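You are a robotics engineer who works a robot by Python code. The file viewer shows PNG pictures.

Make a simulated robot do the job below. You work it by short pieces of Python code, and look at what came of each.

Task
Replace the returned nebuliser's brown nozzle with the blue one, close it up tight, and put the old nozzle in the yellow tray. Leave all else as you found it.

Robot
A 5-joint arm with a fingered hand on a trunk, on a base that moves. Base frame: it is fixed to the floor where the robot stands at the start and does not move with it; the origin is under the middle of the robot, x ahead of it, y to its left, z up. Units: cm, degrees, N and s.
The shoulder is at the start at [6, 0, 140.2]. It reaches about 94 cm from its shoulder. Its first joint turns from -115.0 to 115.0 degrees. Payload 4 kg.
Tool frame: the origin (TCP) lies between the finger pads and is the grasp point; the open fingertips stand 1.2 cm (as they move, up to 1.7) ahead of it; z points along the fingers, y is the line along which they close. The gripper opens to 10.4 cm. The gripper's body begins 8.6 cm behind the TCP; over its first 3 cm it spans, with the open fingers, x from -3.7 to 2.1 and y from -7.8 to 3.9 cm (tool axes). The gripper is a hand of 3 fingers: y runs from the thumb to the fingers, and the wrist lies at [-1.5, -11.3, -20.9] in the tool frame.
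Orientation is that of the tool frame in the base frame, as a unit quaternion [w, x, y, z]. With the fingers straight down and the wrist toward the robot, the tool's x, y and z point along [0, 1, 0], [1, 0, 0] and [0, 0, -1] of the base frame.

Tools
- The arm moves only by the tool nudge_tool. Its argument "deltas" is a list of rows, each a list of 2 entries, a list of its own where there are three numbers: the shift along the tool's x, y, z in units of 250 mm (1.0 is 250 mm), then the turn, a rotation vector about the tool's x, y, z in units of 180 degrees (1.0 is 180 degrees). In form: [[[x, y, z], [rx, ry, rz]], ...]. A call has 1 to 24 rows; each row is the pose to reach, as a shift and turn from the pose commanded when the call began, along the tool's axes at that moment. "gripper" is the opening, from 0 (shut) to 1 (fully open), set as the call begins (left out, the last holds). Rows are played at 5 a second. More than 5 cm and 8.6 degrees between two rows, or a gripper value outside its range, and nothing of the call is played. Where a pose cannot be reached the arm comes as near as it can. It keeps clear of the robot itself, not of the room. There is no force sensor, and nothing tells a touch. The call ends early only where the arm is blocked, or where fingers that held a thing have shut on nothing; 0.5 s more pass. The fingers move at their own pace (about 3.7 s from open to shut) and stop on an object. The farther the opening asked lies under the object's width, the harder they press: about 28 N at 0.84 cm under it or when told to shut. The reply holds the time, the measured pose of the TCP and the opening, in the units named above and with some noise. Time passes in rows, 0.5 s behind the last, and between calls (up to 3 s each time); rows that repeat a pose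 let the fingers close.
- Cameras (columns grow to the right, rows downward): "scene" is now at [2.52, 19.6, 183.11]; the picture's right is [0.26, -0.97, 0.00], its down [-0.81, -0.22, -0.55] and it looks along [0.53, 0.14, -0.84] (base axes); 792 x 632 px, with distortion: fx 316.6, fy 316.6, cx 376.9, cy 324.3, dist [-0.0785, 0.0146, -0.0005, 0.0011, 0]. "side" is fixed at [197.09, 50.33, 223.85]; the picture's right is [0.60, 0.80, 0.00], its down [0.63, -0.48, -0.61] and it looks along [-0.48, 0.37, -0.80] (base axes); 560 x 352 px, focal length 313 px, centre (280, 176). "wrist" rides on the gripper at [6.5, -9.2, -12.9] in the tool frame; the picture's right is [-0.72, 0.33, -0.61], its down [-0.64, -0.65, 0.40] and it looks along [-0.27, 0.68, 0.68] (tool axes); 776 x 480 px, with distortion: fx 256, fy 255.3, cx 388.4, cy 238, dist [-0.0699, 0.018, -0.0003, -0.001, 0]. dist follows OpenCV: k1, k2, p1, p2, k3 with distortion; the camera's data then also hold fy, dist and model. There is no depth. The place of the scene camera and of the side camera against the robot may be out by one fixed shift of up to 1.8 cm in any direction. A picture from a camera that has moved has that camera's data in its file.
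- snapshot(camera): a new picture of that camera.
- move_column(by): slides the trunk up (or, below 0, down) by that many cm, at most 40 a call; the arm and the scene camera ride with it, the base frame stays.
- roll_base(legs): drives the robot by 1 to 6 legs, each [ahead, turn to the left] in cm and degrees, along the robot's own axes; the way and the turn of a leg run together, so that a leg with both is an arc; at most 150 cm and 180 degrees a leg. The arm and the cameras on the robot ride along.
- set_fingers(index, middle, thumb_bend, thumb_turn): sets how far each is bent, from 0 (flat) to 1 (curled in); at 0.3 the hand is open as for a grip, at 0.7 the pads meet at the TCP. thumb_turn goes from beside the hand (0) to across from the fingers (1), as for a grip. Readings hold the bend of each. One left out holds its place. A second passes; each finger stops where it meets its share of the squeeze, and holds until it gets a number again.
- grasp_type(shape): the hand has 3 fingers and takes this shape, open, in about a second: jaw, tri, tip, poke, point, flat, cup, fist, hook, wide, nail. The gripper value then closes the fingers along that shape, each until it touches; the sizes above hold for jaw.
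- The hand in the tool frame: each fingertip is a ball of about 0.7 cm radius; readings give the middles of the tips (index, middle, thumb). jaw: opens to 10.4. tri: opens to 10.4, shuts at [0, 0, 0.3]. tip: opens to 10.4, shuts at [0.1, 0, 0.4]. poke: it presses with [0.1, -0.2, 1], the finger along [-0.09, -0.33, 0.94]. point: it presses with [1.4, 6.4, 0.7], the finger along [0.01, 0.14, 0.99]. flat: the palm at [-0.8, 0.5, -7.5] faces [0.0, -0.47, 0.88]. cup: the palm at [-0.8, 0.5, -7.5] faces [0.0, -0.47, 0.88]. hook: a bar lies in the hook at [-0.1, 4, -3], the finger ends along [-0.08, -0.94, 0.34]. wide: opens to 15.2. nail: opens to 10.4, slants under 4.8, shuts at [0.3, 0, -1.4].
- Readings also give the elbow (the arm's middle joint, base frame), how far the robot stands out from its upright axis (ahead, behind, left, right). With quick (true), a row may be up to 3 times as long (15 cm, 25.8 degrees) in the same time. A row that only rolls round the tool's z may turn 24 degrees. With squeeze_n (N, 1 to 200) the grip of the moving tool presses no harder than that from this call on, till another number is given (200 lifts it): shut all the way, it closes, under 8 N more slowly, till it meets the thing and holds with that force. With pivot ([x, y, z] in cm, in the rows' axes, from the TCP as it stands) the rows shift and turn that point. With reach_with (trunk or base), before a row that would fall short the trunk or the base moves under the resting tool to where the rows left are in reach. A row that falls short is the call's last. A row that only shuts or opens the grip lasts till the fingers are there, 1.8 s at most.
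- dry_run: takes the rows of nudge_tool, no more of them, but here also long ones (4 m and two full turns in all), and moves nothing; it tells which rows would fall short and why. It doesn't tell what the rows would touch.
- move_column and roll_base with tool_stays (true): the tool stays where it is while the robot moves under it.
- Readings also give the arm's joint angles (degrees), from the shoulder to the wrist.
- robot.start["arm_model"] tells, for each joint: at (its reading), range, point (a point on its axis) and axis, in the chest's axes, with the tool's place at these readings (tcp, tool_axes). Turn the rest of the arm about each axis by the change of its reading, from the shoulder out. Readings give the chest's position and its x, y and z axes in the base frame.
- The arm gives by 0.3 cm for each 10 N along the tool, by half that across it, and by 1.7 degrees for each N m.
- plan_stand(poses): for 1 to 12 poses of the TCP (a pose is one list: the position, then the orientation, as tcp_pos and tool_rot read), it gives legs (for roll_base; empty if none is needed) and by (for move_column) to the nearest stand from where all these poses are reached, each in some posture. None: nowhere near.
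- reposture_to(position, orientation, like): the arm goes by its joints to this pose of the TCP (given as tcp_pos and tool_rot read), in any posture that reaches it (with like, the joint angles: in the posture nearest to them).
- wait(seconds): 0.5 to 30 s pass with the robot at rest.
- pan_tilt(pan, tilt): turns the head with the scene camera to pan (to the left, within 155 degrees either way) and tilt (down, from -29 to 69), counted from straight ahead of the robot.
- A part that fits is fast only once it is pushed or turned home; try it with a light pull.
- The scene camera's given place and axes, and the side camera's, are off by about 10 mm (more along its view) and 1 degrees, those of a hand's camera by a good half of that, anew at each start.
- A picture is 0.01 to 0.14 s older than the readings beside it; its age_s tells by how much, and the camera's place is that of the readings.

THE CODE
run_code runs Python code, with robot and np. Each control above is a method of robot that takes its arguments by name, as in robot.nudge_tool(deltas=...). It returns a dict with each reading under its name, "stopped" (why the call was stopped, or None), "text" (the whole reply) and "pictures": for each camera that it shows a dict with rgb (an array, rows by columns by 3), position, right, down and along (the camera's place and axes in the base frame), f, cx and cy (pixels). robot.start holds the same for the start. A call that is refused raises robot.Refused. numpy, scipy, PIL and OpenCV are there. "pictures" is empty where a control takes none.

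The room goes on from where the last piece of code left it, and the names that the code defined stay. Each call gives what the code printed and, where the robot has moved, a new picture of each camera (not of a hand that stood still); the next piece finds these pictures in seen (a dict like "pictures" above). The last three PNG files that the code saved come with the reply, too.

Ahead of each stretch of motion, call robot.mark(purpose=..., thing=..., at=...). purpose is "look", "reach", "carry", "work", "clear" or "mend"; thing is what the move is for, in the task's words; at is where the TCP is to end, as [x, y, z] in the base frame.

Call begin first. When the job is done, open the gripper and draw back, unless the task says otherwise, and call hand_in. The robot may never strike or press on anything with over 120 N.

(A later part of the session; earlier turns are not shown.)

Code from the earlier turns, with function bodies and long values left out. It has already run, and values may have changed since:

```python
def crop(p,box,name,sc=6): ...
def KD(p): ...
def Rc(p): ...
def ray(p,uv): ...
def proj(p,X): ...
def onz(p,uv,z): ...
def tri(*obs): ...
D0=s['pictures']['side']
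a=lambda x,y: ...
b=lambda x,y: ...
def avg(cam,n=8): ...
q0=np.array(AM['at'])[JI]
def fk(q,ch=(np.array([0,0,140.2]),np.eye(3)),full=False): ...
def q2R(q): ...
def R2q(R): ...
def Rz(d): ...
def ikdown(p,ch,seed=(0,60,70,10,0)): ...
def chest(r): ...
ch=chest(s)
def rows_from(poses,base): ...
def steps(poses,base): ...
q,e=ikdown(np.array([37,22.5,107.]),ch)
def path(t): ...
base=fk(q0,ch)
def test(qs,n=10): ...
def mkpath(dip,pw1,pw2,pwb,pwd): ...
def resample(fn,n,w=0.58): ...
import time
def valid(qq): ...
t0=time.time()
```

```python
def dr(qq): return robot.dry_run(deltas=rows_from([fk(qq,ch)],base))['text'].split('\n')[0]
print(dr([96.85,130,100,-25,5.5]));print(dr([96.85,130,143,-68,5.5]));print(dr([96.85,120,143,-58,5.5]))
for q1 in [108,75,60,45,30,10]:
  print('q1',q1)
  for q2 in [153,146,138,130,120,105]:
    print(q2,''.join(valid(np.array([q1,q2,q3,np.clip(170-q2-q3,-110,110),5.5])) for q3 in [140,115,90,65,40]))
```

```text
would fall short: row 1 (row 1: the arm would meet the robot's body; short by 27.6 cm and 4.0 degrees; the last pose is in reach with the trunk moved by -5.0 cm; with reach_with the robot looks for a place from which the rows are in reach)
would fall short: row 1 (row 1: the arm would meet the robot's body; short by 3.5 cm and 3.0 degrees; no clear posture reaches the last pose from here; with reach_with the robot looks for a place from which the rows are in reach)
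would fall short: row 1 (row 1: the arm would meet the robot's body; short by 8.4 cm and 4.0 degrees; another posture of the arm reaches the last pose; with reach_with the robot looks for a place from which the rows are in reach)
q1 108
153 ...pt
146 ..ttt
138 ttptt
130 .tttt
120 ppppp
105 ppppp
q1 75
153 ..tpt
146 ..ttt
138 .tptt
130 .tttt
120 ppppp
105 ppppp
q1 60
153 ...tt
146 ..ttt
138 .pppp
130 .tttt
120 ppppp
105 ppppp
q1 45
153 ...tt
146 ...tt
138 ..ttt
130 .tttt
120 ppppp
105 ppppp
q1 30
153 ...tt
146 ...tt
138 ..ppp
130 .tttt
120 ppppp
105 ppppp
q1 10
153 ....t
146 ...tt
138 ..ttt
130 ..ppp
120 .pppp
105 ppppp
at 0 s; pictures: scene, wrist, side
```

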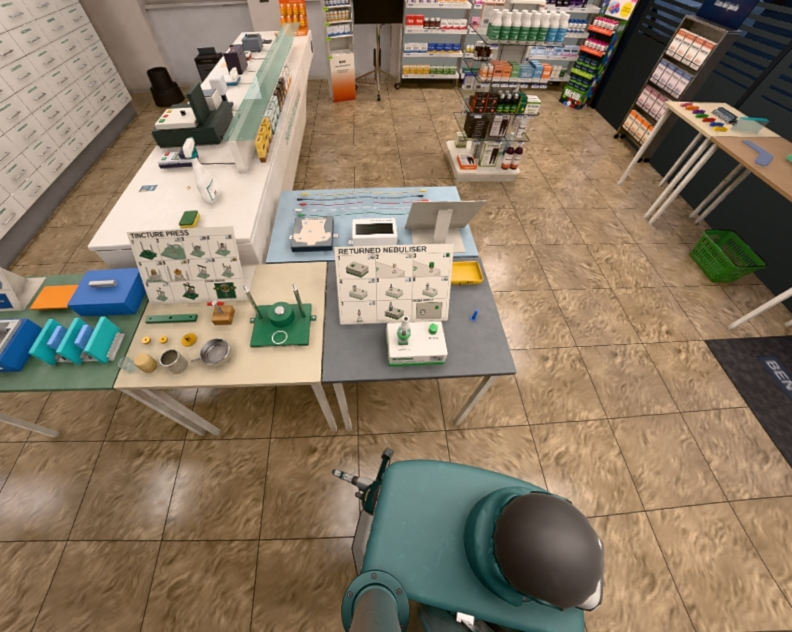

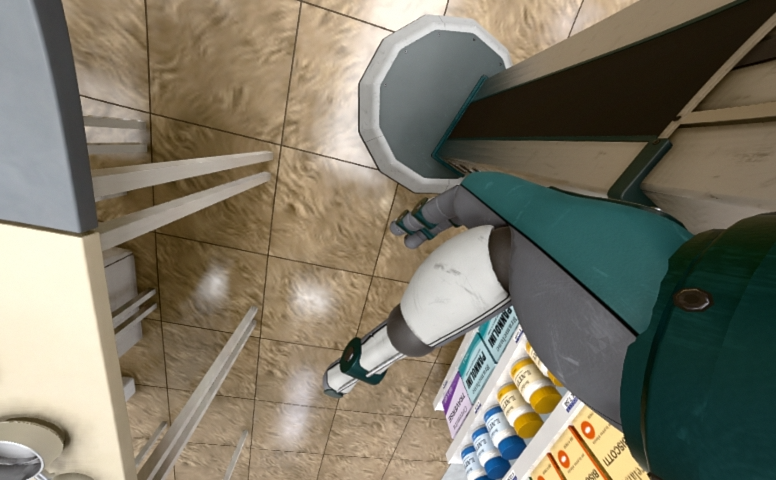

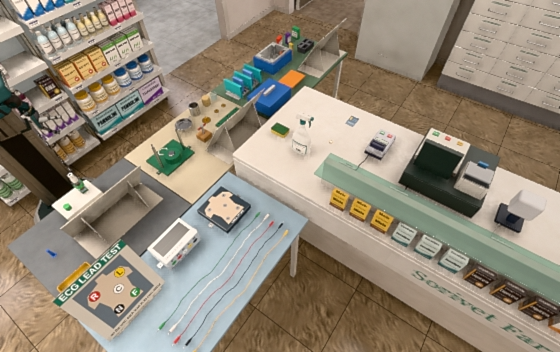

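```python
def like(q): return [float(x) for x in [q[0],q[1],0,q[2],0,q[3],q[4]]]
for t in [0.66,0.55,0.4]:
    qq=q0+(q-q0)*t; P,R=fk(qq,ch)
    try:
        robot.mark(purpose='reach',thing='nebuliser mouthpiece',at=P.tolist())
        r=robot.reposture_to(position=P.tolist(),orientation=R2q(R),like=like(qq)); print(t,qq,r['text']); break
    except robot.Refused as e: print(t,qq,P,e)
```

```text
0.66 [ 10.69  75.48 142.46 -55.43   1.88] [24.63 -1.88 91.35] it found no way there; nothing moved
0.55 [ 25.05  86.75 142.57 -60.49   2.49] [16.46 -3.08 88.7 ] it found no way there; nothing moved
0.4 [ 44.63 102.11 142.72 -67.4    3.32] [ 6.83  1.55 87.31] it found no way there; nothing moved
at 0 s; pictures: scene, wrist, side
```

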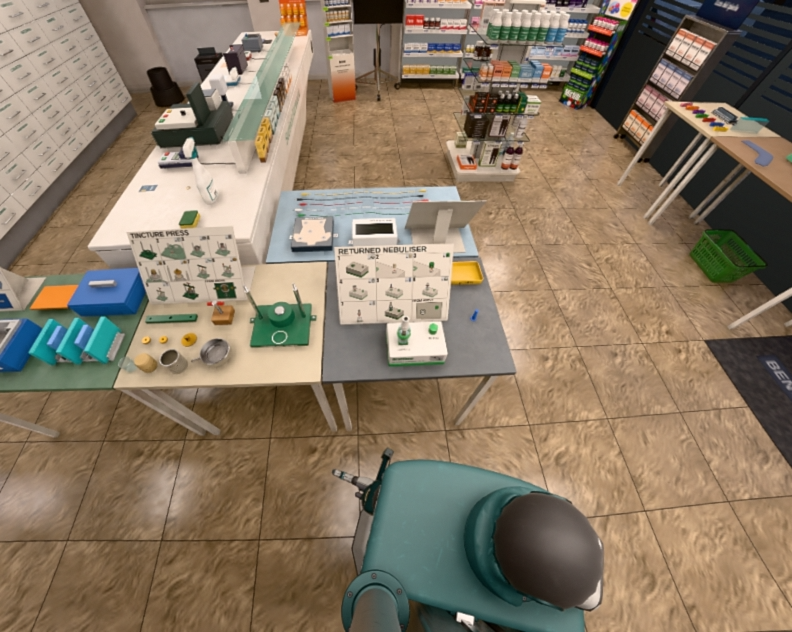

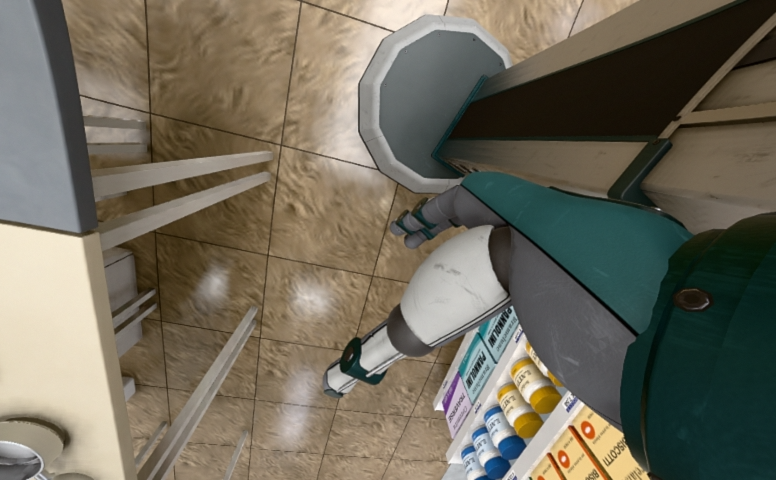

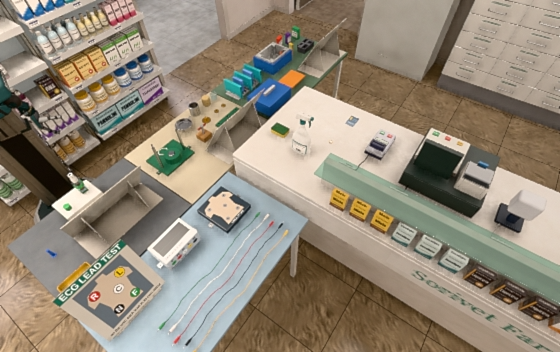

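```python
import datetime; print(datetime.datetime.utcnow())
VM={}
Q2=[147,145,143,141,139,137,135,133,131,129,127,125,123]
def scan(q1s,Q2=Q2):
    for q1 in q1s:
        row=''
        for q2 in Q2:
            if (q1,q2) not in VM: VM[q1,q2]=valid(np.array([q1,q2,60,140-q2-60,0]))
            row+=' '+{'p':'  o','O':'  o'}.get(VM[q1,q2],'  #')
        print('%4d'%q1,row)
print('    ',' '+' '.join('%3d'%x for x in Q2))
scan([110,103,97,90,83,76,69,62,55,48,41,34,27,20])
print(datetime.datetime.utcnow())
```

```text
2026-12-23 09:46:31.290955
      147 145 143 141 139 137 135 133 131 129 127 125 123
 110    #   #   #   o   o   #   #   #   #   #   o   o   o
 103    #   #   #   o   o   #   #   #   #   #   o   o   o
  97    #   #   o   o   #   #   #   #   #   o   o   o   o
  90    #   #   o   o   #   #   #   #   #   o   o   o   o
  83    #   #   o   o   #   #   #   #   #   o   o   o   o
  76    #   #   #   o   o   #   #   #   #   #   o   o   o
  69    #   #   #   o   o   #   #   #   #   #   o   o   o
  62    #   #   #   #   o   o   #   #   #   #   #   o   o
  55    #   #   #   #   #   o   o   #   #   #   #   #   o
  48    #   #   o   o   #   #   #   #   #   #   #   #   #
  41    #   #   #   #   #   o   o   o   o   #   #   #   #
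  34    #   #   #   #   o   o   #   #   #   #   #   o   o
  27    #   #   #   o   o   #   #   #   #   #   o   o   o
  20    #   #   o   o   #   #   #   #   #   o   o   o   o
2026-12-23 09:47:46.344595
at 0 s; pictures: scene, wrist, side
```

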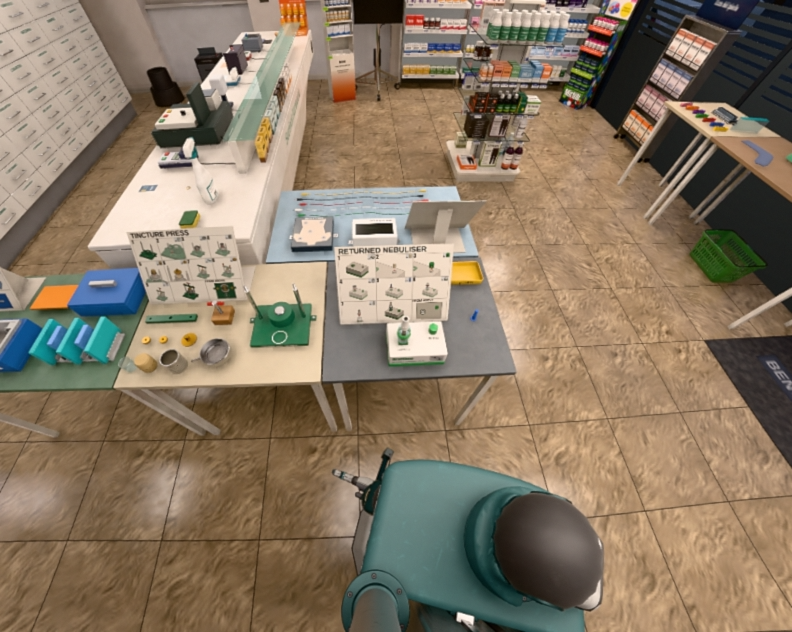

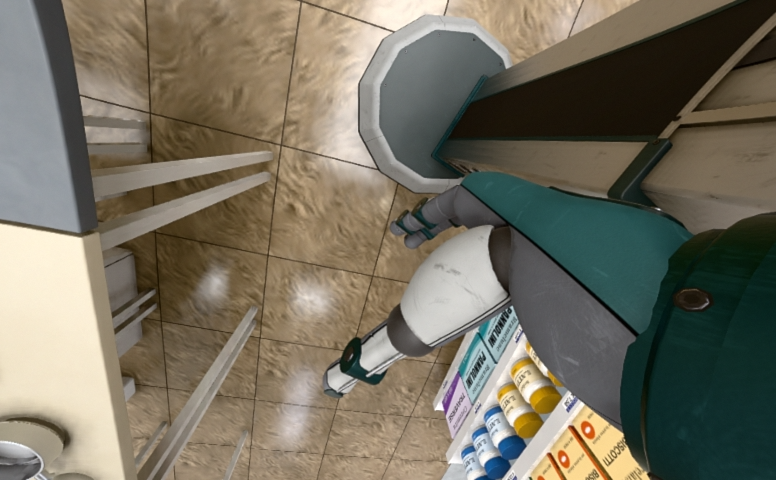

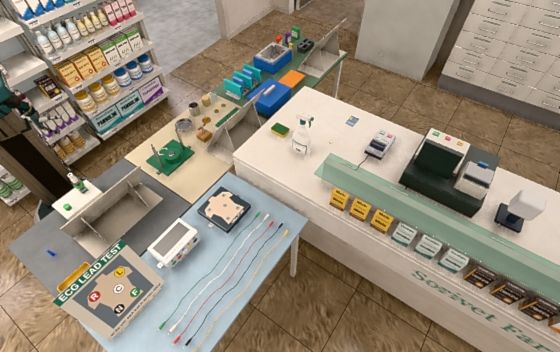

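```python
Q2=list(range(149,119,-2))
print('    ',' '+' '.join('%3d'%x for x in Q2))
scan([52,50,48,46,44,42,40,38,13,6,0,-6,-13],Q2)
```

```text
149 147 145 143 141 139 137 135 133 131 129 127 125 123 121
  52    #   #   #   o   #   #   #   o   o   o   #   #   #   #   o
  50    #   #   #   o   #   #   #   o   o   o   o   o   #   #   o
  48    #   #   #   o   o   #   #   #   #   #   #   #   #   #   #
  46    #   #   #   o   #   #   #   #   #   #   #   #   #   #   #
  44    #   #   #   o   #   #   #   #   #   #   #   #   #   #   #
  42    #   #   #   #   #   #   #   o   o   o   o   #   #   #   o
  40    #   #   #   #   #   #   o   o   o   #   #   #   #   #   o
  38    #   #   #   #   #   #   o   o   #   #   #   #   #   o   o
  13    #   #   #   o   o   #   #   #   #   #   o   o   o   o   o
   6    #   #   #   o   #   #   #   #   #   o   o   o   o   o   o
   0    #   #   #   o   #   #   #   #   #   o   o   o   o   o   o
  -6    #   #   #   o   #   #   #   #   #   o   o   o   o   o   o
 -13    #   #   #   o   o   #   #   #   #   #   o   o   o   o   o
at 0 s; pictures: scene, wrist, side
```

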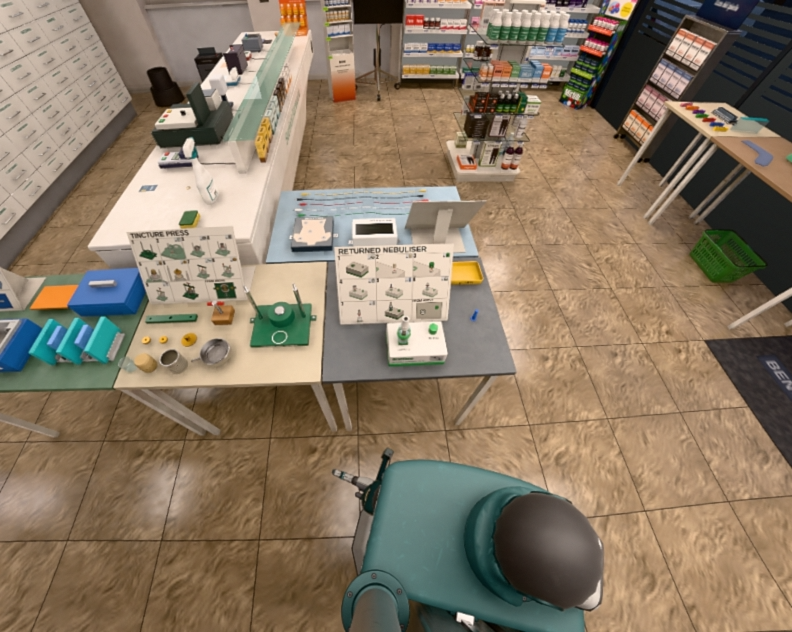

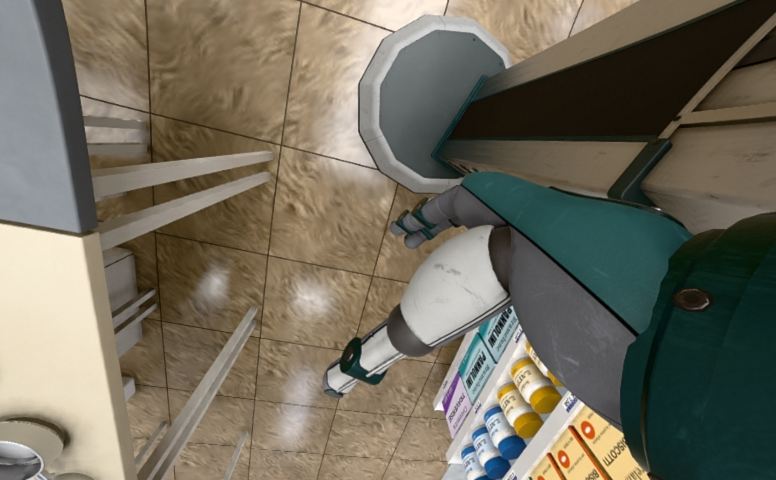

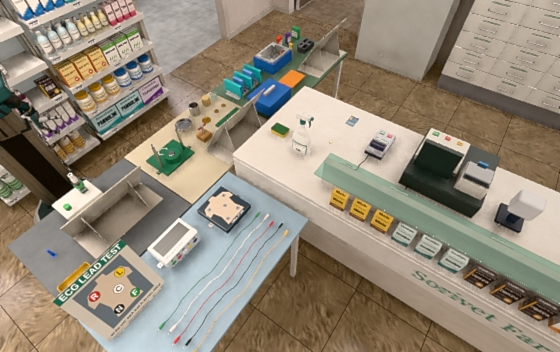

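```python
Q2=list(range(131,117,-1))
print('    ',' '+' '.join('%3d'%x for x in Q2))
def scan(q1s,Q2):
    for q1 in q1s:
        row=''
        for q2 in Q2:
            if (q1,q2) not in VM: VM[q1,q2]=valid(np.array([q1,q2,60,140-q2-60,0]))
            row+=' '+{'p':'  o','O':'  o'}.get(VM[q1,q2],'  #')
        print('%4.1f'%q1,row)
scan([51,50.5,50,49.5,49,48.5,48,43.5,43,42.5],Q2)
```

```text
131 130 129 128 127 126 125 124 123 122 121 120 119 118
51.0    o   o   o   o   #   #   #   #   #   #   o   o   o   o
50.5    o   o   o   o   #   #   #   #   #   #   o   o   o   o
50.0    o   o   o   o   o   #   #   #   #   #   o   o   o   o
49.5    #   #   #   #   #   #   #   #   #   #   #   o   o   o
49.0    #   #   #   #   #   #   #   #   #   #   #   o   o   o
48.5    #   #   #   #   #   #   #   #   #   #   #   o   o   o
48.0    #   #   #   #   #   #   #   #   #   #   #   o   o   o
43.5    o   o   o   o   o   #   #   #   #   #   o   o   o   o
43.0    o   o   o   o   #   #   #   #   #   #   o   o   o   o
42.5    o   o   o   o   #   #   #   #   #   #   o   o   o   o
at 0 s; pictures: scene, wrist, side
```

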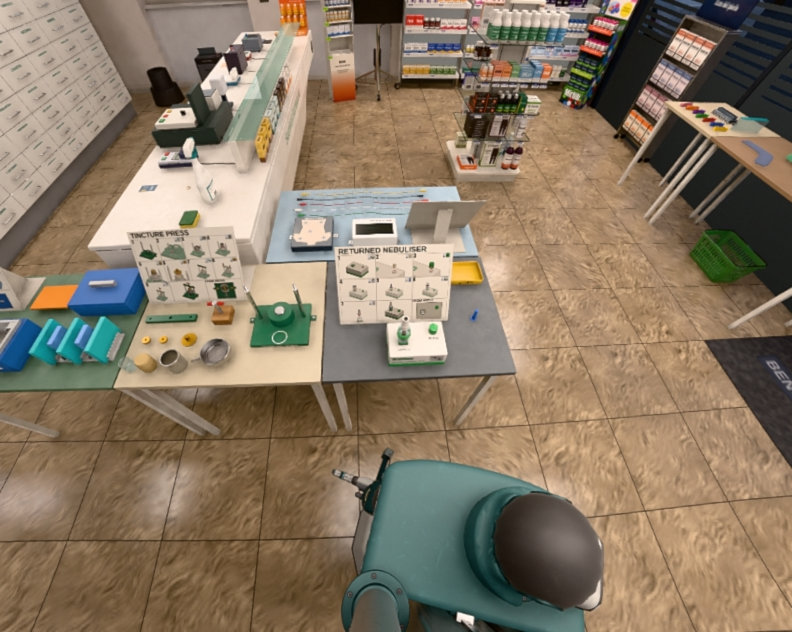

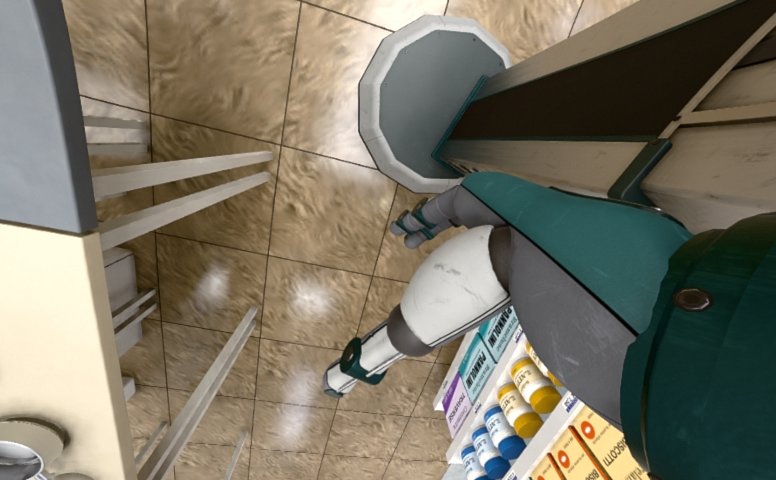

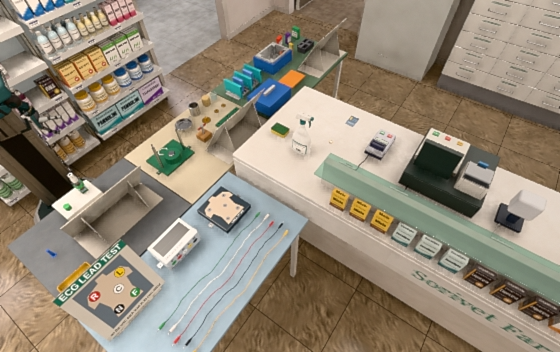

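```python
qa=np.array([94,140.6,141,-83,5.4])
rows=rows_from([fk(qa,ch)],base)
t=robot.dry_run(deltas=rows)['text']; print(t)
if t.startswith('every'):
    robot.mark(purpose='reach',thing='nebuliser mouthpiece',at=[37,22.5,107])
    r=robot.nudge_tool(deltas=rows); print(r['text'])
    CMD=fk(qa,ch); ch=chest(r)
    for d in [2,3,4,6,10,20]:
        print(d,robot.dry_run(deltas=rows_from([fk(qa+[0,-d,0,d*.8,0],ch)],CMD))['text'].split('\n')[0][:150])
```

```text
every row is in reach
fingertips at the last pose, as now bent (base frame): [[9.7, 24.3, 88.9], [8.0, 24.6, 88.8], [10.5, 30.8, 98.6]]
clock: 0.7
tcp_pos: [9.91, 27.44, 93.87]
tool_rot: [-0.466, 0.881, -0.079, 0.024]
opening: 10.39
shape: jaw
bend: [0.3, 0.3, 0.3, 0.97]
fingertips: [[0.61, 5.76, 0.32], [-1.1, 5.88, 0.44], [-0.03, -5.92, 0.17]]
joint angles: [94.4, 141.0, 0.0, 141.0, 0.0, -83.3, 5.3]
elbow: [4.82, -18.52, 111.4]
joints allow a turn about the tool's z of: [0.0, 0.0]
trunk travel left (down, up): [-91.5, 7.5]
robot x, y, heading: [-0.02, 0.2, 0.1]
stands out: [28.6, 28.6, 32.6, 32.6]
chest position: [-0.04, -0.01, 140.21]
chest axes: [[1.0, 0.0, 0.0], [0.0, 1.0, 0.0], [0.0, 0.0, 1.0]]
head pan, tilt: [15.1, 56.8]
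2 would fall short: row 1 (row 1: the arm would meet the robot's body; short by 0.5 cm and 0.0 degrees; no clear posture reaches the last pose from here
3 would fall short: row 1 (row 1: the arm would meet the robot's body; short by 1.1 cm and 0.0 degrees; no clear posture reaches the last pose from here
4 would fall short: row 1 (row 1: the arm would meet the robot's body; short by 1.7 cm and 1.0 degrees; no clear posture reaches the last pose from here
6 would fall short: row 1 (row 1: the arm would meet the robot's body; short by 2.9 cm and 1.0 degrees; no clear posture reaches the last pose from here
10 would fall short: row 1 (row 1: the arm would meet the robot's body; short by 5.4 cm and 2.0 degrees; no clear posture reaches the last pose from here
20 would fall short: row 1 (row 1: the arm would meet the robot's body; short by 11.4 cm and 4.0 degrees; another posture of the arm reaches the last pos
at 1 s; pictures: scene, wrist, side
```

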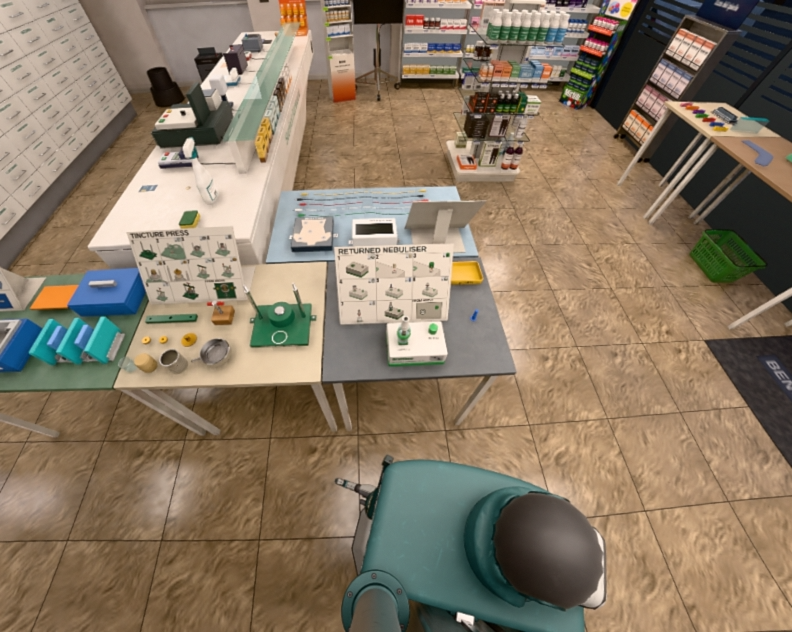

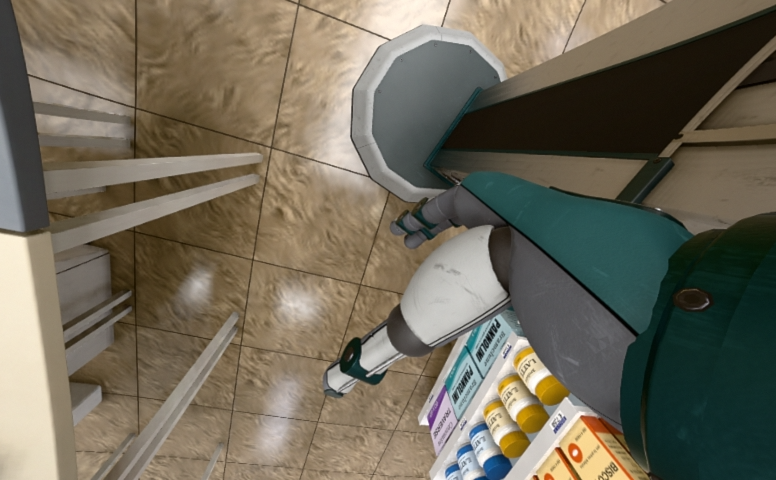

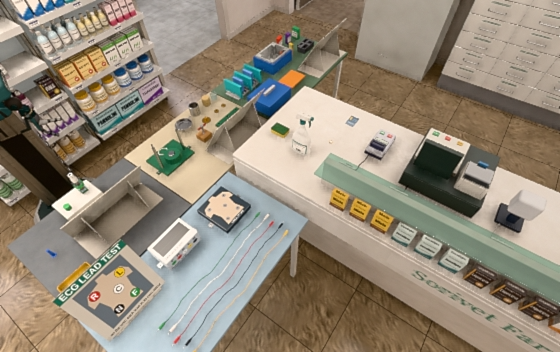

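```python
def drq(qs,base=None):
    base=base or CMD
    poses=[fk(np.array(x,float),ch) for x in qs]
    return robot.dry_run(deltas=rows_from(poses,base))['text'].split('\n')[0][:170],steps(poses,base)[-1]
qb=np.array([92,140.3,141,-83,5.4])
for dq in [(-12,0,6),(-12,3,2),(-12,4,-4),(-14,4,2)]:
    print(dq,*drq([qb,qb+[0,*dq,0]]))
for q3 in [60,40,25,14]:
    qe=np.array([92,141.5,q3,180-141.5-q3-15,5.4])
    pre=[qa+(qe-qa)*t+[0,1.0*np.sin(np.pi*t),0,0,0] for t in np.linspace(0,1,20)[1:]]
    qe=qe+[0,-1.2,0,1.2,0]
    print(q3,*drq(pre+[qe,qe+[0,-12,24,-12,0]]))
```

```text
(-12, 0, 6) would fall short: row 2 (row 2: the arm would meet the robot's body; short by 8.3 cm and 6.0 degrees; no clear posture reaches the last pose from here; with reach_with th [8.81 6.  ]
(-12, 3, 2) would fall short: row 2 (row 2: the arm would meet the robot's body; short by 7.8 cm and 7.0 degrees; no clear posture reaches the last pose from here; with reach_with th [8.4 7. ]
(-12, 4, -4) would fall short: row 2 (row 2: the arm would meet the robot's body; short by 9.6 cm and 11.0 degrees; no clear posture reaches the last pose from here; with reach_with t [10.29 12.  ]
(-14, 4, 2) would fall short: row 2 (row 2: the arm would meet the robot's body; short by 9.1 cm and 7.0 degrees; another posture of the arm reaches the last pose; with reach_with th [9.6 8. ]
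60 would fall short: row 4, 5, 6, 7, 8, 9, 10, 11, 12, 13, 14, 21 (row 4: the arm would meet the robot's body; short by 1.3 cm and 1.0 degrees; the last pose is in reach wit [7.27 0.  ]
40 would fall short: row 4, 5, 6, 7, 8, 9, 10, 11, 12, 13, 21 (row 4: the arm would meet the robot's body; short by 1.3 cm and 1.0 degrees; the last pose is in reach with th [4.97 0.  ]
25 would fall short: row 4, 5, 6, 7, 8, 9, 10, 11, 12, 13, 19, 20, 21 (row 4: the arm would meet the robot's body; short by 1.4 cm and 1.0 degrees; the last pose is in reach [3.14 0.  ]
14 would fall short: row 4, 5, 6, 7, 8, 9, 10, 11, 12, 13, 19, 20, 21 (row 4: the arm would meet the robot's body; short by 1.4 cm and 1.0 degrees; the last pose is in reach [1.77 0.  ]
at 1 s; pictures: scene, wrist, side
```

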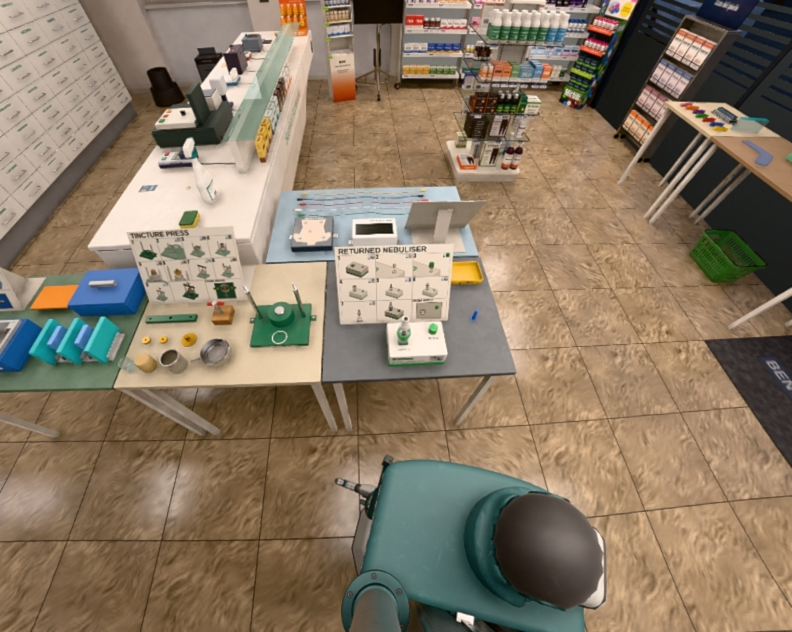

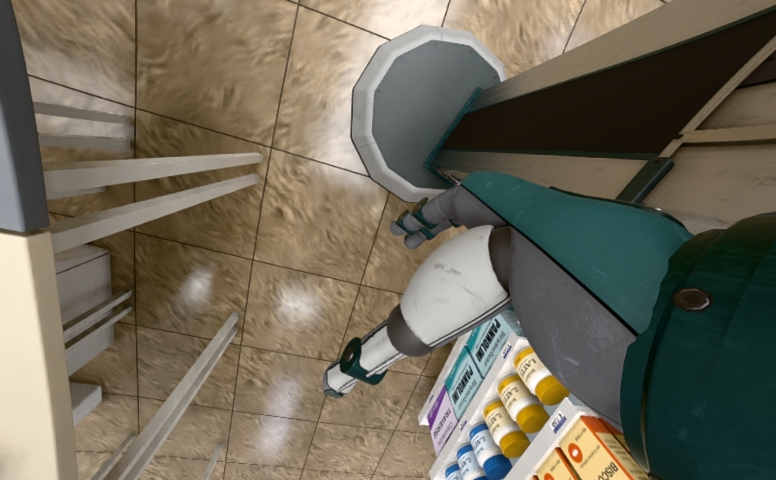

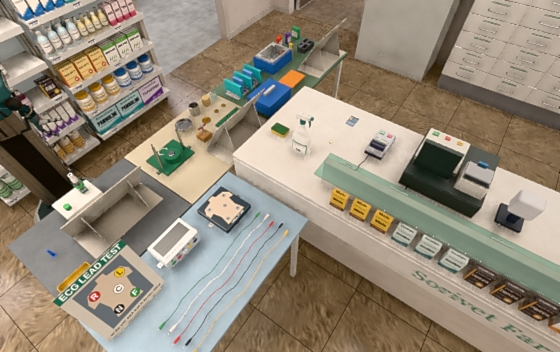

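```python
for dq in [(-12,0,20),(-13,0,22),(-13,0,28)]:
    print(dq,*drq([qb,qb+[0,*dq,0]]))
chan=np.array([[94,140.6],[88,141.8],[82,141.6],[76,140.5],[70,139.8],[65,138.7],[60,137.5],[56,136.2],[53,134.5],[51,131],[50.3,127.6]])
def chanpath(q3s,sums): return [np.array([a_,b_,c_,d_-b_-c_,5.4]) for (a_,b_),c_,d_ in zip(chan,q3s,sums)]
for q3e,se in [(141,170),(135,160),(120,160),(100,160),(80,160)]:
    qs=chanpath(np.linspace(141,q3e,11),np.linspace(198.6,se,11))[1:]
    print(q3e,se,drq(qs)[0])
    for dq in [(-7,0,7),(-7,0,14)]:
        print('     ',*drq(qs+[qs[-1]+[0,*dq,0]]))
```

```text
(-12, 0, 20) would fall short: row 2 (row 2: the arm would meet the robot's body; short by 2.9 cm and 8.0 degrees; no clear posture reaches the last pose from here; with reach_with th [3.01 8.  ]
(-13, 0, 22) would fall short: row 2 (row 2: the arm would meet the robot's body; short by 3.0 cm and 8.0 degrees; no clear posture reaches the last pose from here; with reach_with th [3.13 9.  ]
(-13, 0, 28) would fall short: row 2 (row 2: the arm would meet the robot's body; short by 1.0 cm and 15.0 degrees; no clear posture reaches the last pose from here; with reach_with t [ 1.01 15.  ]
141 170 would fall short: row 1, 2, 4, 5, 6, 7, 8, 9, 10 (row 1: the arm would meet the robot's body; short by 1.7 cm and 4.0 degrees; no clear posture reaches the last pose from
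      would fall short: row 1, 2, 4, 5, 6, 7, 8, 9, 10, 11 (row 1: the arm would meet the robot's body; short by 1.7 cm and 4.0 degrees; no clear posture reaches the last pose  [3.69 0.  ]
      would fall short: row 1, 2, 4, 5, 6, 7, 8, 9, 10, 11 (row 1: the arm would meet the robot's body; short by 1.7 cm and 4.0 degrees; no clear posture reaches the last pose  [1.19 7.  ]
135 160 would fall short: row 1, 2, 4, 5, 6, 7, 8, 9, 10 (row 1: the arm would meet the robot's body; short by 1.8 cm and 4.0 degrees; no clear posture reaches the last pose from
      would fall short: row 1, 2, 4, 5, 6, 7, 8, 9, 10, 11 (row 1: the arm would meet the robot's body; short by 1.8 cm and 4.0 degrees; the last pose is in reach with the trun [4.09 0.  ]
      would fall short: row 1, 2, 4, 5, 6, 7, 8, 9, 10, 11 (row 1: the arm would meet the robot's body; short by 1.8 cm and 4.0 degrees; the last pose is in reach with the trun [1.79 7.  ]
120 160 would fall short: row 1, 2, 4, 5, 6, 7, 8, 9, 10 (row 1: the arm would meet the robot's body; short by 2.0 cm and 4.0 degrees; no clear posture reaches the last pose from
      would fall short: row 1, 2, 4, 5, 6, 7, 8, 9, 10, 11 (row 1: the arm would meet the robot's body; short by 2.0 cm and 4.0 degrees; the last pose is in reach with the trun [5.03 0.  ]
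      would fall short: row 1, 2, 4, 5, 6, 7, 8, 9, 10, 11 (row 1: the arm would meet the robot's body; short by 2.0 cm and 4.0 degrees; the last pose is in reach with the trun [2.33 7.  ]
100 160 would fall short: row 1, 2, 4, 5, 6, 7, 9, 10 (row 1: the arm would meet the robot's body; short by 2.2 cm and 4.0 degrees; the last pose is in reach with the trunk moved
      would fall short: row 1, 2, 4, 5, 6, 7, 9, 10, 11 (row 1: the arm would meet the robot's body; short by 2.2 cm and 4.0 degrees; the last pose is in reach with the trunk m [6.15 0.  ]
      would fall short: row 1, 2, 4, 5, 6, 7, 9, 10, 11 (row 1: the arm would meet the robot's body; short by 2.2 cm and 4.0 degrees; the last pose is in reach with the trunk m [3.26 7.  ]
80 160 would fall short: row 1, 2, 3, 4, 5, 6, 7, 8, 9, 10 (row 1: the arm would meet the robot's body; short by 2.1 cm and 3.0 degrees; the last pose is in reach with the trunk
      would fall short: row 1, 2, 3, 4, 5, 6, 7, 8, 9, 10, 11 (row 1: the arm would meet the robot's body; short by 2.1 cm and 3.0 degrees; the last pose is in reach with the t [7.08 0.  ]
      would fall short: row 1, 2, 3, 4, 5, 6, 7, 8, 9, 10, 11 (row 1: the arm would meet the robot's body; short by 2.1 cm and 3.0 degrees; the last pose is in reach with the t [4.21 7.  ]
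at 1 s; pictures: scene, wrist, side
```

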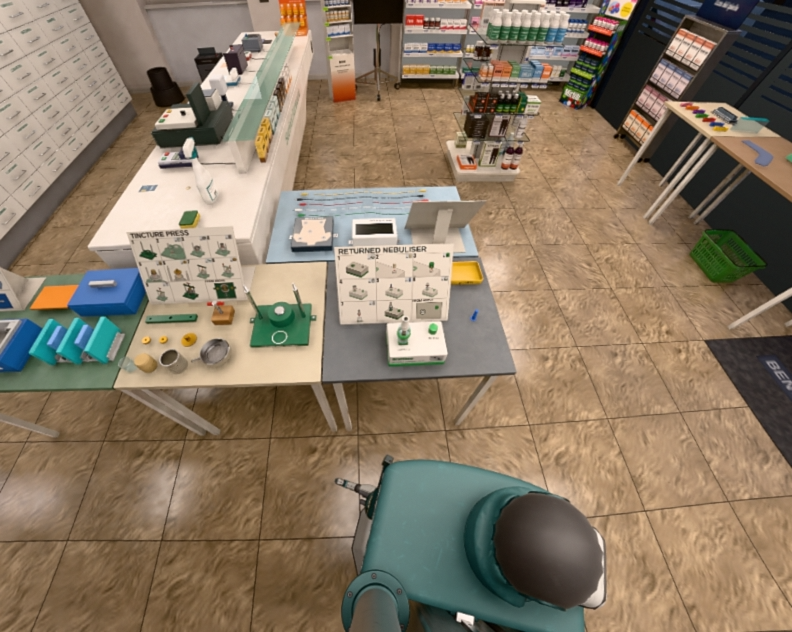

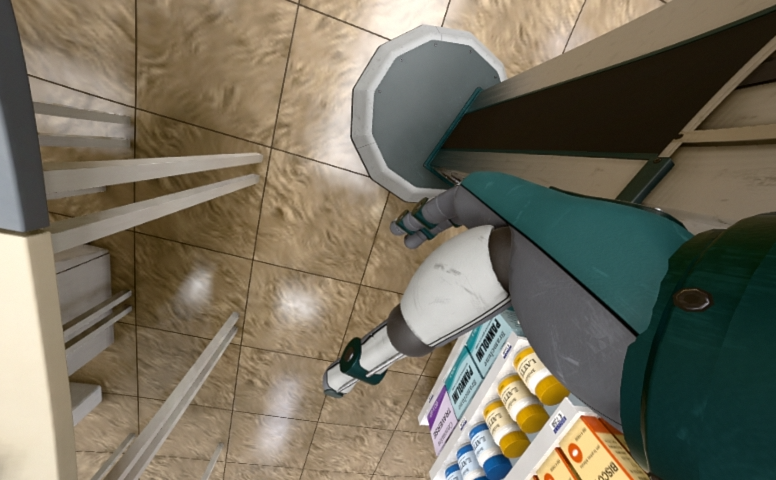

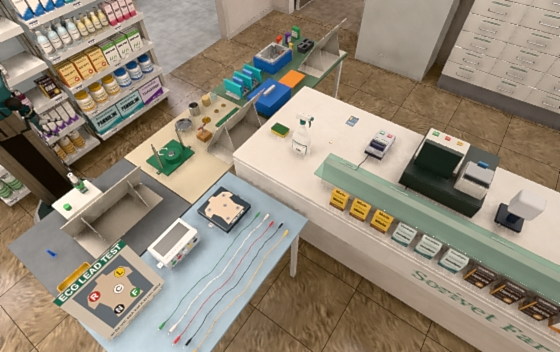

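```python
def segseg(p,d,a_,e):
    w=p-a_;A=d@d;B=d@e;C=e@e;D=d@w;E=e@w
    s_=np.clip((B*E-C*D)/(A*C-B*B),0,1);t_=np.clip((E+B*s_)/C,0,1);s_=np.clip((B*t_-D)/A,0,1)
    return np.linalg.norm(p+s_*d-a_-t_*e),p+s_*d
def dmodel(q1,q2,prm):
    ex,ey,h,h2=prm; an=np.radians(q2+6.3);az=np.radians(q1)
    d=34*np.array([np.sin(an)*np.cos(az),np.sin(an)*np.sin(az),np.cos(an)])
    E=[((ex,ey,-h),(-30,0,0)),((ex,ey,-h),(0,-30,0)),((ex,ey,-h2),(-30,0,0)),((ex,ey,-h2),(0,-30,0)),((ex,ey,-h),(0,0,h-h2))]
    p=min([segseg(np.zeros(3),d,np.array(a_,float),np.array(e,float)) for a_,e in E],key=lambda x:x[0])[1]
    v=np.array([p[0]-ex,p[1]-ey,max(p[2]+h,-h2-p[2])])
    return np.linalg.norm(np.maximum(v,0)) if v.max()>0 else v.max()
keys=list(VM); lab=np.array([VM[k] in 'pO' for k in keys])
rng=np.random.default_rng(0)
def cost(x): return int(np.sum((np.array([dmodel(*k,x[:4]) for k in keys])>x[4])!=lab))
x=np.array([8.7,8.2,10,16,.57]);c=cost(x);print(c,len(keys))
for i in range(220):
    y=x+rng.normal(size=5)*[.1,.1,.1,.2,.04]*(rng.random(5)<.5);cy=cost(y)
    if cy<=c:x,c=y,cy
print(x,c);PRM=x[:4]
print(dmodel(96.85,143.07,PRM),dmodel(94,140.6,PRM),np.degrees(np.arctan2(x[1],x[0])))
Q2=list(range(143,119,-1));print('    ',' '.join('%5d'%v for v in Q2))
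for q1 in [94,85,75,70,65,60,57,55,53,51,50,49,48,47,46]: print('%4d'%q1,' '.join('%5.2f'%dmodel(q1,v,PRM) for v in Q2))
```

```text
153 492
[ 8.23  8.66  9.91 16.83  0.83] 66
0.9164328657764624 -1.0126258961468544 46.4747623933117
       143   142   141   140   139   138   137   136   135   134   133   132   131   130   129   128   127   126   125   124   123   122   121   120
  94  0.97  1.24  1.50 -0.95 -0.85 -0.74 -0.62 -0.49 -0.36 -0.22 -0.08  0.11  0.34  0.57  0.80  1.03  1.26  1.49  1.71  1.94  2.17  2.39  2.62  2.84
  85  0.96  1.23  1.49 -0.96 -0.85 -0.74 -0.62 -0.50 -0.37 -0.23 -0.08  0.10  0.33  0.56  0.79  1.02  1.25  1.48  1.70  1.93  2.16  2.39  2.61  2.84
  75  0.75  1.02  1.28  1.54 -0.94 -0.83 -0.72 -0.60 -0.48 -0.35 -0.21 -0.07  0.13  0.36  0.59  0.82  1.05  1.28  1.50  1.73  1.96  2.19  2.42  2.65
  70  0.56  0.83  1.09  1.35 -1.01 -0.91 -0.81 -0.70 -0.58 -0.45 -0.32 -0.18 -0.03  0.18  0.41  0.64  0.87  1.09  1.32  1.55  1.78  2.01  2.24  2.47
  65  0.31  0.58  0.85  1.11  1.36 -1.01 -0.91 -0.81 -0.70 -0.58 -0.45 -0.32 -0.18 -0.04  0.17  0.40  0.63  0.86  1.09  1.32  1.55  1.78  2.01  2.25
  60  0.00  0.27  0.53  0.79  1.05  1.31  1.56 -0.94 -0.84 -0.73 -0.61 -0.49 -0.36 -0.23 -0.08  0.10  0.33  0.56  0.79  1.02  1.25  1.49  1.72  1.96
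  57  0.11  0.04  0.31  0.57  0.83  1.09  1.34 -1.02 -0.93 -0.83 -0.72 -0.60 -0.48 -0.35 -0.21 -0.07  0.12  0.35  0.58  0.81  1.04  1.28  1.51  1.75
  55  0.19  0.06  0.15  0.41  0.67  0.93  1.18  1.42  1.02 -0.89 -0.79 -0.68 -0.56 -0.44 -0.31 -0.17 -0.02  0.19  0.42  0.66  0.89  1.12  1.36  1.60
  53  0.26  0.14  0.01  0.24  0.49  0.75  1.00  0.82  0.82  0.82  0.82 -0.76 -0.65 -0.53 -0.40 -0.27 -0.13  0.03  0.26  0.49  0.72  0.96  1.19  1.43
  51  0.34  0.23  0.11  0.05  0.31  0.56  0.81  0.59  0.59  0.59  0.59  0.59  0.59  0.59 -0.50 -0.37 -0.24 -0.10  0.08  0.31  0.54  0.78  1.01  1.25
  50  0.38  0.27  0.15  0.03  0.21  0.46  0.47  0.47  0.47  0.47  0.47  0.47  0.47  0.47  0.47 -0.43 -0.30 -0.16 -0.01  0.22  0.45  0.68  0.92  1.16
  49  0.42  0.31  0.20  0.08  0.11  0.36  0.35  0.35  0.35  0.35  0.35  0.35  0.35  0.35  0.35  0.35  0.35 -0.22 -0.07  0.12  0.35  0.59  0.82  1.06
  48  0.46  0.35  0.25  0.13  0.00  0.25  0.21  0.21  0.21  0.21  0.21  0.21  0.21  0.21  0.21  0.21  0.21  0.21 -0.14  0.02  0.25  0.48  0.72  0.97
  47  0.49  0.40  0.29  0.18  0.06  0.07  0.07  0.07  0.07  0.07  0.07  0.07  0.07  0.07  0.07  0.07  0.07  0.07  0.07 -0.06  0.15  0.39  0.65  0.92
  46  0.45  0.36  0.27  0.16  0.05  0.07  0.07  0.07  0.07  0.07  0.07  0.07  0.07  0.07  0.07  0.07  0.07  0.07  0.07 -0.05  0.14  0.39  0.65  0.92
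at 1 s; pictures: none, as the robot has not moved
```

```python
from scipy.optimize import differential_evolution
def dvec(q1,q2,prm):
    ex,ey,h,h2=prm[:4]; an=np.radians(np.atleast_1d(q2)+6.3);az=np.radians(np.atleast_1d(q1))
    d=34*np.stack([np.sin(an)*np.cos(az),np.sin(an)*np.sin(az),np.cos(an)+0*az],1)
    E=[((ex,ey,-h),(-30,0,0)),((ex,ey,-h),(0,-30,0)),((ex,ey,-h2),(-30,0,0)),((ex,ey,-h2),(0,-30,0)),((ex,ey,-h),(0,0,h-h2))]
    best=np.full(len(d),1e9);P=d*0
    for a_,e in E:
        a_=np.array(a_,float);e=np.array(e,float);w=-a_;A=34.**2;B=d@e;C=e@e;D=d@w;EE=e@w
        s_=np.clip((B*EE-C*D)/(A*C-B*B),0,1);t_=np.clip((EE+B*s_)/C,0,1);s_=np.clip((B*t_-D)/A,0,1)
        p=d*s_[:,None];dd=np.linalg.norm(p-a_-t_[:,None]*e,axis=1);m=dd<best;best[m]=dd[m];P[m]=p[m]
    v=np.stack([P[:,0]-ex,P[:,1]-ey,np.maximum(P[:,2]+h,-h2-P[:,2])],1)
    return np.where(v.max(1)>0,np.linalg.norm(np.maximum(v,0),axis=1),v.max(1))
KK=np.array(keys,float)
res=differential_evolution(lambda x:np.sum((dvec(KK[:,0],KK[:,1],[x[0],x[1],10,x[2]])>x[3])!=lab),[(7,10),(7,10),(13,19),(.2,1)],seed=1,popsize=30,maxiter=80,tol=0)
print(res.x,res.fun);PRM=[res.x[0],res.x[1],10,res.x[2]]
print(dvec(96.85,143.07,PRM),dvec(94,140.6,PRM),np.degrees(np.arctan2(PRM[1],PRM[0])))
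print('    ',' '.join('%5d'%v for v in Q2))
for q1 in [94,85,75,70,65,60,57,55,53,51,50,49,48,47,46]: print('%4d'%q1,' '.join('%5.2f'%v for v in dvec(q1,np.array(Q2),PRM)))
```

```text
[ 8.74  9.23 17.    0.46] 46.0
[0.57] [1.28] 46.55030704777819
       143   142   141   140   139   138   137   136   135   134   133   132   131   130   129   128   127   126   125   124   123   122   121   120
  94  0.62  0.90  1.18  1.44 -1.09 -0.98 -0.86 -0.73 -0.60 -0.46 -0.32 -0.17 -0.01  0.22  0.46  0.70  0.93  1.17  1.41  1.64  1.88  2.11  2.35  2.58
  85  0.61  0.89  1.17  1.43 -1.09 -0.98 -0.86 -0.74 -0.61 -0.47 -0.33 -0.17 -0.02  0.21  0.45  0.69  0.92  1.16  1.40  1.63  1.87  2.10  2.34  2.57
  75  0.39  0.67  0.95  1.22  1.48 -1.07 -0.96 -0.84 -0.72 -0.59 -0.45 -0.31 -0.16  0.00  0.24  0.48  0.71  0.95  1.19  1.43  1.66  1.90  2.14  2.37
  70  0.20  0.48  0.75  1.02  1.29  1.55 -1.05 -0.93 -0.82 -0.69 -0.56 -0.42 -0.28 -0.12  0.05  0.29  0.53  0.76  1.00  1.24  1.48  1.72  1.96  2.20
  65  0.03  0.22  0.50  0.77  1.03  1.29  1.55 -1.04 -0.94 -0.82 -0.69 -0.56 -0.43 -0.28 -0.13  0.04  0.28  0.52  0.76  1.00  1.24  1.48  1.72  1.96
  60  0.20  0.06  0.17  0.44  0.71  0.97  1.23  1.49 -1.07 -0.97 -0.85 -0.73 -0.60 -0.47 -0.33 -0.18 -0.02  0.21  0.45  0.69  0.93  1.17  1.41  1.66
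  57  0.30  0.17  0.03  0.21  0.48  0.75  1.01  1.26  1.51 -1.06 -0.96 -0.84 -0.72 -0.59 -0.46 -0.31 -0.16 -0.01  0.23  0.47  0.71  0.95  1.20  1.44
  55  0.38  0.25  0.12  0.05  0.31  0.58  0.84  1.10  1.35  1.07 -1.03 -0.92 -0.80 -0.68 -0.55 -0.41 -0.27 -0.11  0.07  0.31  0.55  0.79  1.04  1.28
  53  0.45  0.33  0.21  0.07  0.13  0.40  0.66  0.92  1.17  0.86  0.86  0.86  0.86 -0.77 -0.64 -0.51 -0.37 -0.22 -0.07  0.14  0.38  0.62  0.87  1.11
  51  0.53  0.42  0.30  0.17  0.03  0.20  0.46  0.72  0.62  0.62  0.62  0.62  0.62  0.62  0.62  0.62 -0.48 -0.34 -0.19 -0.03  0.19  0.44  0.68  0.93
  50  0.56  0.46  0.34  0.22  0.09  0.10  0.36  0.62  0.49  0.49  0.49  0.49  0.49  0.49  0.49  0.49  0.49 -0.40 -0.25 -0.10  0.10  0.34  0.58  0.83
  49  0.60  0.50  0.39  0.27  0.14  0.00  0.25  0.36  0.36  0.36  0.36  0.36  0.36  0.36  0.36  0.36  0.36  0.36 -0.32 -0.16 -0.00  0.24  0.48  0.73
  48  0.64  0.54  0.43  0.32  0.20  0.06  0.14  0.22  0.22  0.22  0.22  0.22  0.22  0.22  0.22  0.22  0.22  0.22  0.22  0.22 -0.07  0.13  0.38  0.62
  47  0.67  0.58  0.48  0.37  0.25  0.12  0.03  0.07  0.07  0.07  0.07  0.07  0.07  0.07  0.07  0.07  0.07  0.07  0.07  0.07  0.07  0.02  0.27  0.54
  46  0.61  0.52  0.43  0.33  0.22  0.10  0.05  0.09  0.09  0.09  0.09  0.09  0.09  0.09  0.09  0.09  0.09  0.09  0.09  0.09  0.09  0.04  0.28  0.55
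at 1 s; pictures: none, as the robot has not moved
```

```python
def dvec(q1,q2,prm):
    ex,ey,h,h2,ao,off=prm; an=np.radians(np.atleast_1d(q2)+ao);az=np.radians(np.atleast_1d(q1))
    d=34*np.stack([np.sin(an)*np.cos(az),np.sin(an)*np.sin(az),np.cos(an)+0*az],1)
    o=off*np.stack([np.cos(an)*np.cos(az),np.cos(an)*np.sin(az),-np.sin(an)+0*az],1)
    E=[((ex,ey,-h),(-30,0,0)),((ex,ey,-h),(0,-30,0)),((ex,ey,-h2),(-30,0,0)),((ex,ey,-h2),(0,-30,0)),((ex,ey,-h),(0,0,h-h2))]
    best=np.full(len(d),1e9);P=d*0
    for a_,e in E:
        a_=np.array(a_,float);e=np.array(e,float);w=o-a_;A=34.**2;B=d@e;C=e@e;D=(d*w).sum(1);EE=w@e
        s_=np.clip((B*EE-C*D)/(A*C-B*B),0,1);t_=np.clip((EE+B*s_)/C,0,1);s_=np.clip((B*t_-D)/A,0,1)
        p=o+d*s_[:,None];dd=np.linalg.norm(p-a_-t_[:,None]*e,axis=1);m=dd<best;best[m]=dd[m];P[m]=p[m]
    v=np.stack([P[:,0]-ex,P[:,1]-ey,np.maximum(P[:,2]+h,-h2-P[:,2])],1)
    return np.where(v.max(1)>0,np.linalg.norm(np.maximum(v,0),axis=1),v.max(1))
res=differential_evolution(lambda x:np.sum((dvec(KK[:,0],KK[:,1],[x[0],x[1],10,x[2],x[3],x[4]])>x[5])!=lab),[(6,11),(6,11),(12,20),(-3,12),(-2,2),(.1,1.2)],seed=1,popsize=30,maxiter=150,tol=0)
x=res.x;print(x,res.fun);PRM=[x[0],x[1],10,x[2],x[3],x[4]]
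print(KK[(dvec(KK[:,0],KK[:,1],PRM)>x[5])!=lab].tolist())
print(dvec(96.85,143.07,PRM),dvec(94,140.6,PRM),np.degrees(np.arctan2(PRM[1],PRM[0])))
print('    ',' '.join('%5d'%v for v in Q2))
for q1 in [94,85,75,70,65,60,57,55,53,51,50,49,48,47,46]: print('%4d'%q1,' '.join('%5.2f'%v for v in dvec(q1,np.array(Q2),PRM)))
```

```text
[ 9.66 10.23 17.65  9.6  -1.7   0.49] 30.0
[[62.0, 147.0], [55.0, 147.0], [55.0, 145.0], [48.0, 147.0], [48.0, 145.0], [41.0, 147.0], [41.0, 145.0], [34.0, 147.0], [52.0, 149.0], [52.0, 147.0], [52.0, 145.0], [50.0, 149.0], [50.0, 147.0], [50.0, 145.0], [48.0, 149.0], [46.0, 149.0], [46.0, 147.0], [46.0, 145.0], [44.0, 149.0], [44.0, 147.0], [44.0, 145.0], [42.0, 149.0], [42.0, 147.0], [42.0, 145.0], [40.0, 149.0], [40.0, 147.0], [40.0, 145.0], [38.0, 149.0], [38.0, 147.0], [38.0, 145.0]]
[0.57] [1.36] 46.63714635823253
       143   142   141   140   139   138   137   136   135   134   133   132   131   130   129   128   127   126   125   124   123   122   121   120
  94  0.63  0.94  1.24  1.54 -0.96 -0.86 -0.75 -0.63 -0.50 -0.37 -0.23 -0.08  0.12  0.37  0.62  0.87  1.12  1.37  1.62  1.86  2.11  2.36  2.61  2.86
  85  0.62  0.93  1.23  1.53 -0.96 -0.86 -0.75 -0.63 -0.51 -0.37 -0.23 -0.09  0.11  0.36  0.61  0.86  1.10  1.35  1.60  1.85  2.10  2.35  2.60  2.85
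  75  0.36  0.67  0.97  1.27  1.56 -0.96 -0.86 -0.75 -0.63 -0.51 -0.37 -0.23 -0.09  0.11  0.36  0.61  0.86  1.11  1.36  1.61  1.86  2.11  2.36  2.61
  70  0.13  0.44  0.74  1.04  1.33  1.61 -0.95 -0.85 -0.74 -0.62 -0.49 -0.36 -0.22 -0.07  0.14  0.39  0.64  0.89  1.14  1.39  1.64  1.89  2.15  2.40
  65  0.08  0.14  0.44  0.73  1.02  1.31  1.59 -0.97 -0.87 -0.76 -0.64 -0.51 -0.38 -0.24 -0.09  0.10  0.35  0.60  0.85  1.10  1.35  1.61  1.86  2.12
  60  0.24  0.11  0.06  0.35  0.64  0.93  1.21  1.49 -1.01 -0.92 -0.81 -0.70 -0.57 -0.44 -0.31 -0.16 -0.01  0.23  0.48  0.74  0.99  1.24  1.50  1.76
  57  0.35  0.23  0.10  0.08  0.38  0.66  0.95  1.23  1.50 -1.02 -0.92 -0.81 -0.70 -0.58 -0.45 -0.31 -0.17 -0.01  0.23  0.48  0.73  0.99  1.25  1.50
  55  0.42  0.31  0.19  0.05  0.18  0.47  0.75  1.03  1.31  1.58 -1.00 -0.90 -0.79 -0.67 -0.55 -0.42 -0.28 -0.13  0.04  0.29  0.55  0.80  1.06  1.32
  53  0.49  0.39  0.27  0.15  0.01  0.26  0.54  0.82  1.10  0.94  0.94  0.94  0.94 -0.77 -0.65 -0.52 -0.39 -0.25 -0.10  0.09  0.35  0.60  0.86  1.12
  51  0.57  0.47  0.36  0.25  0.12  0.03  0.31  0.59  0.87  0.67  0.67  0.67  0.67  0.67  0.67  0.67 -0.51 -0.37 -0.23 -0.08  0.13  0.38  0.64  0.90
  50  0.60  0.51  0.41  0.30  0.17  0.04  0.19  0.47  0.53  0.53  0.53  0.53  0.53  0.53  0.53  0.53  0.53 -0.44 -0.30 -0.15  0.02  0.27  0.53  0.78
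  49  0.64  0.55  0.45  0.34  0.23  0.10  0.07  0.35  0.38  0.38  0.38  0.38  0.38  0.38  0.38  0.38  0.38  0.38  0.38 -0.22 -0.06  0.15  0.41  0.67
  48  0.67  0.59  0.50  0.39  0.28  0.16  0.03  0.22  0.22  0.22  0.22  0.22  0.22  0.22  0.22  0.22  0.22  0.22  0.22  0.22 -0.14  0.03  0.29  0.54
  47  0.67  0.63  0.54  0.44  0.33  0.22  0.09  0.06  0.06  0.06  0.06  0.06  0.06  0.06  0.06  0.06  0.06  0.06  0.06  0.06  0.06  0.06  0.16  0.44
  46  0.63  0.56  0.48  0.38  0.29  0.18  0.06  0.13  0.11  0.11  0.11  0.11  0.11  0.11  0.11  0.11  0.11  0.11  0.11  0.11  0.11 -0.03  0.20  0.46
at 1 s; pictures: none, as the robot has not moved
```

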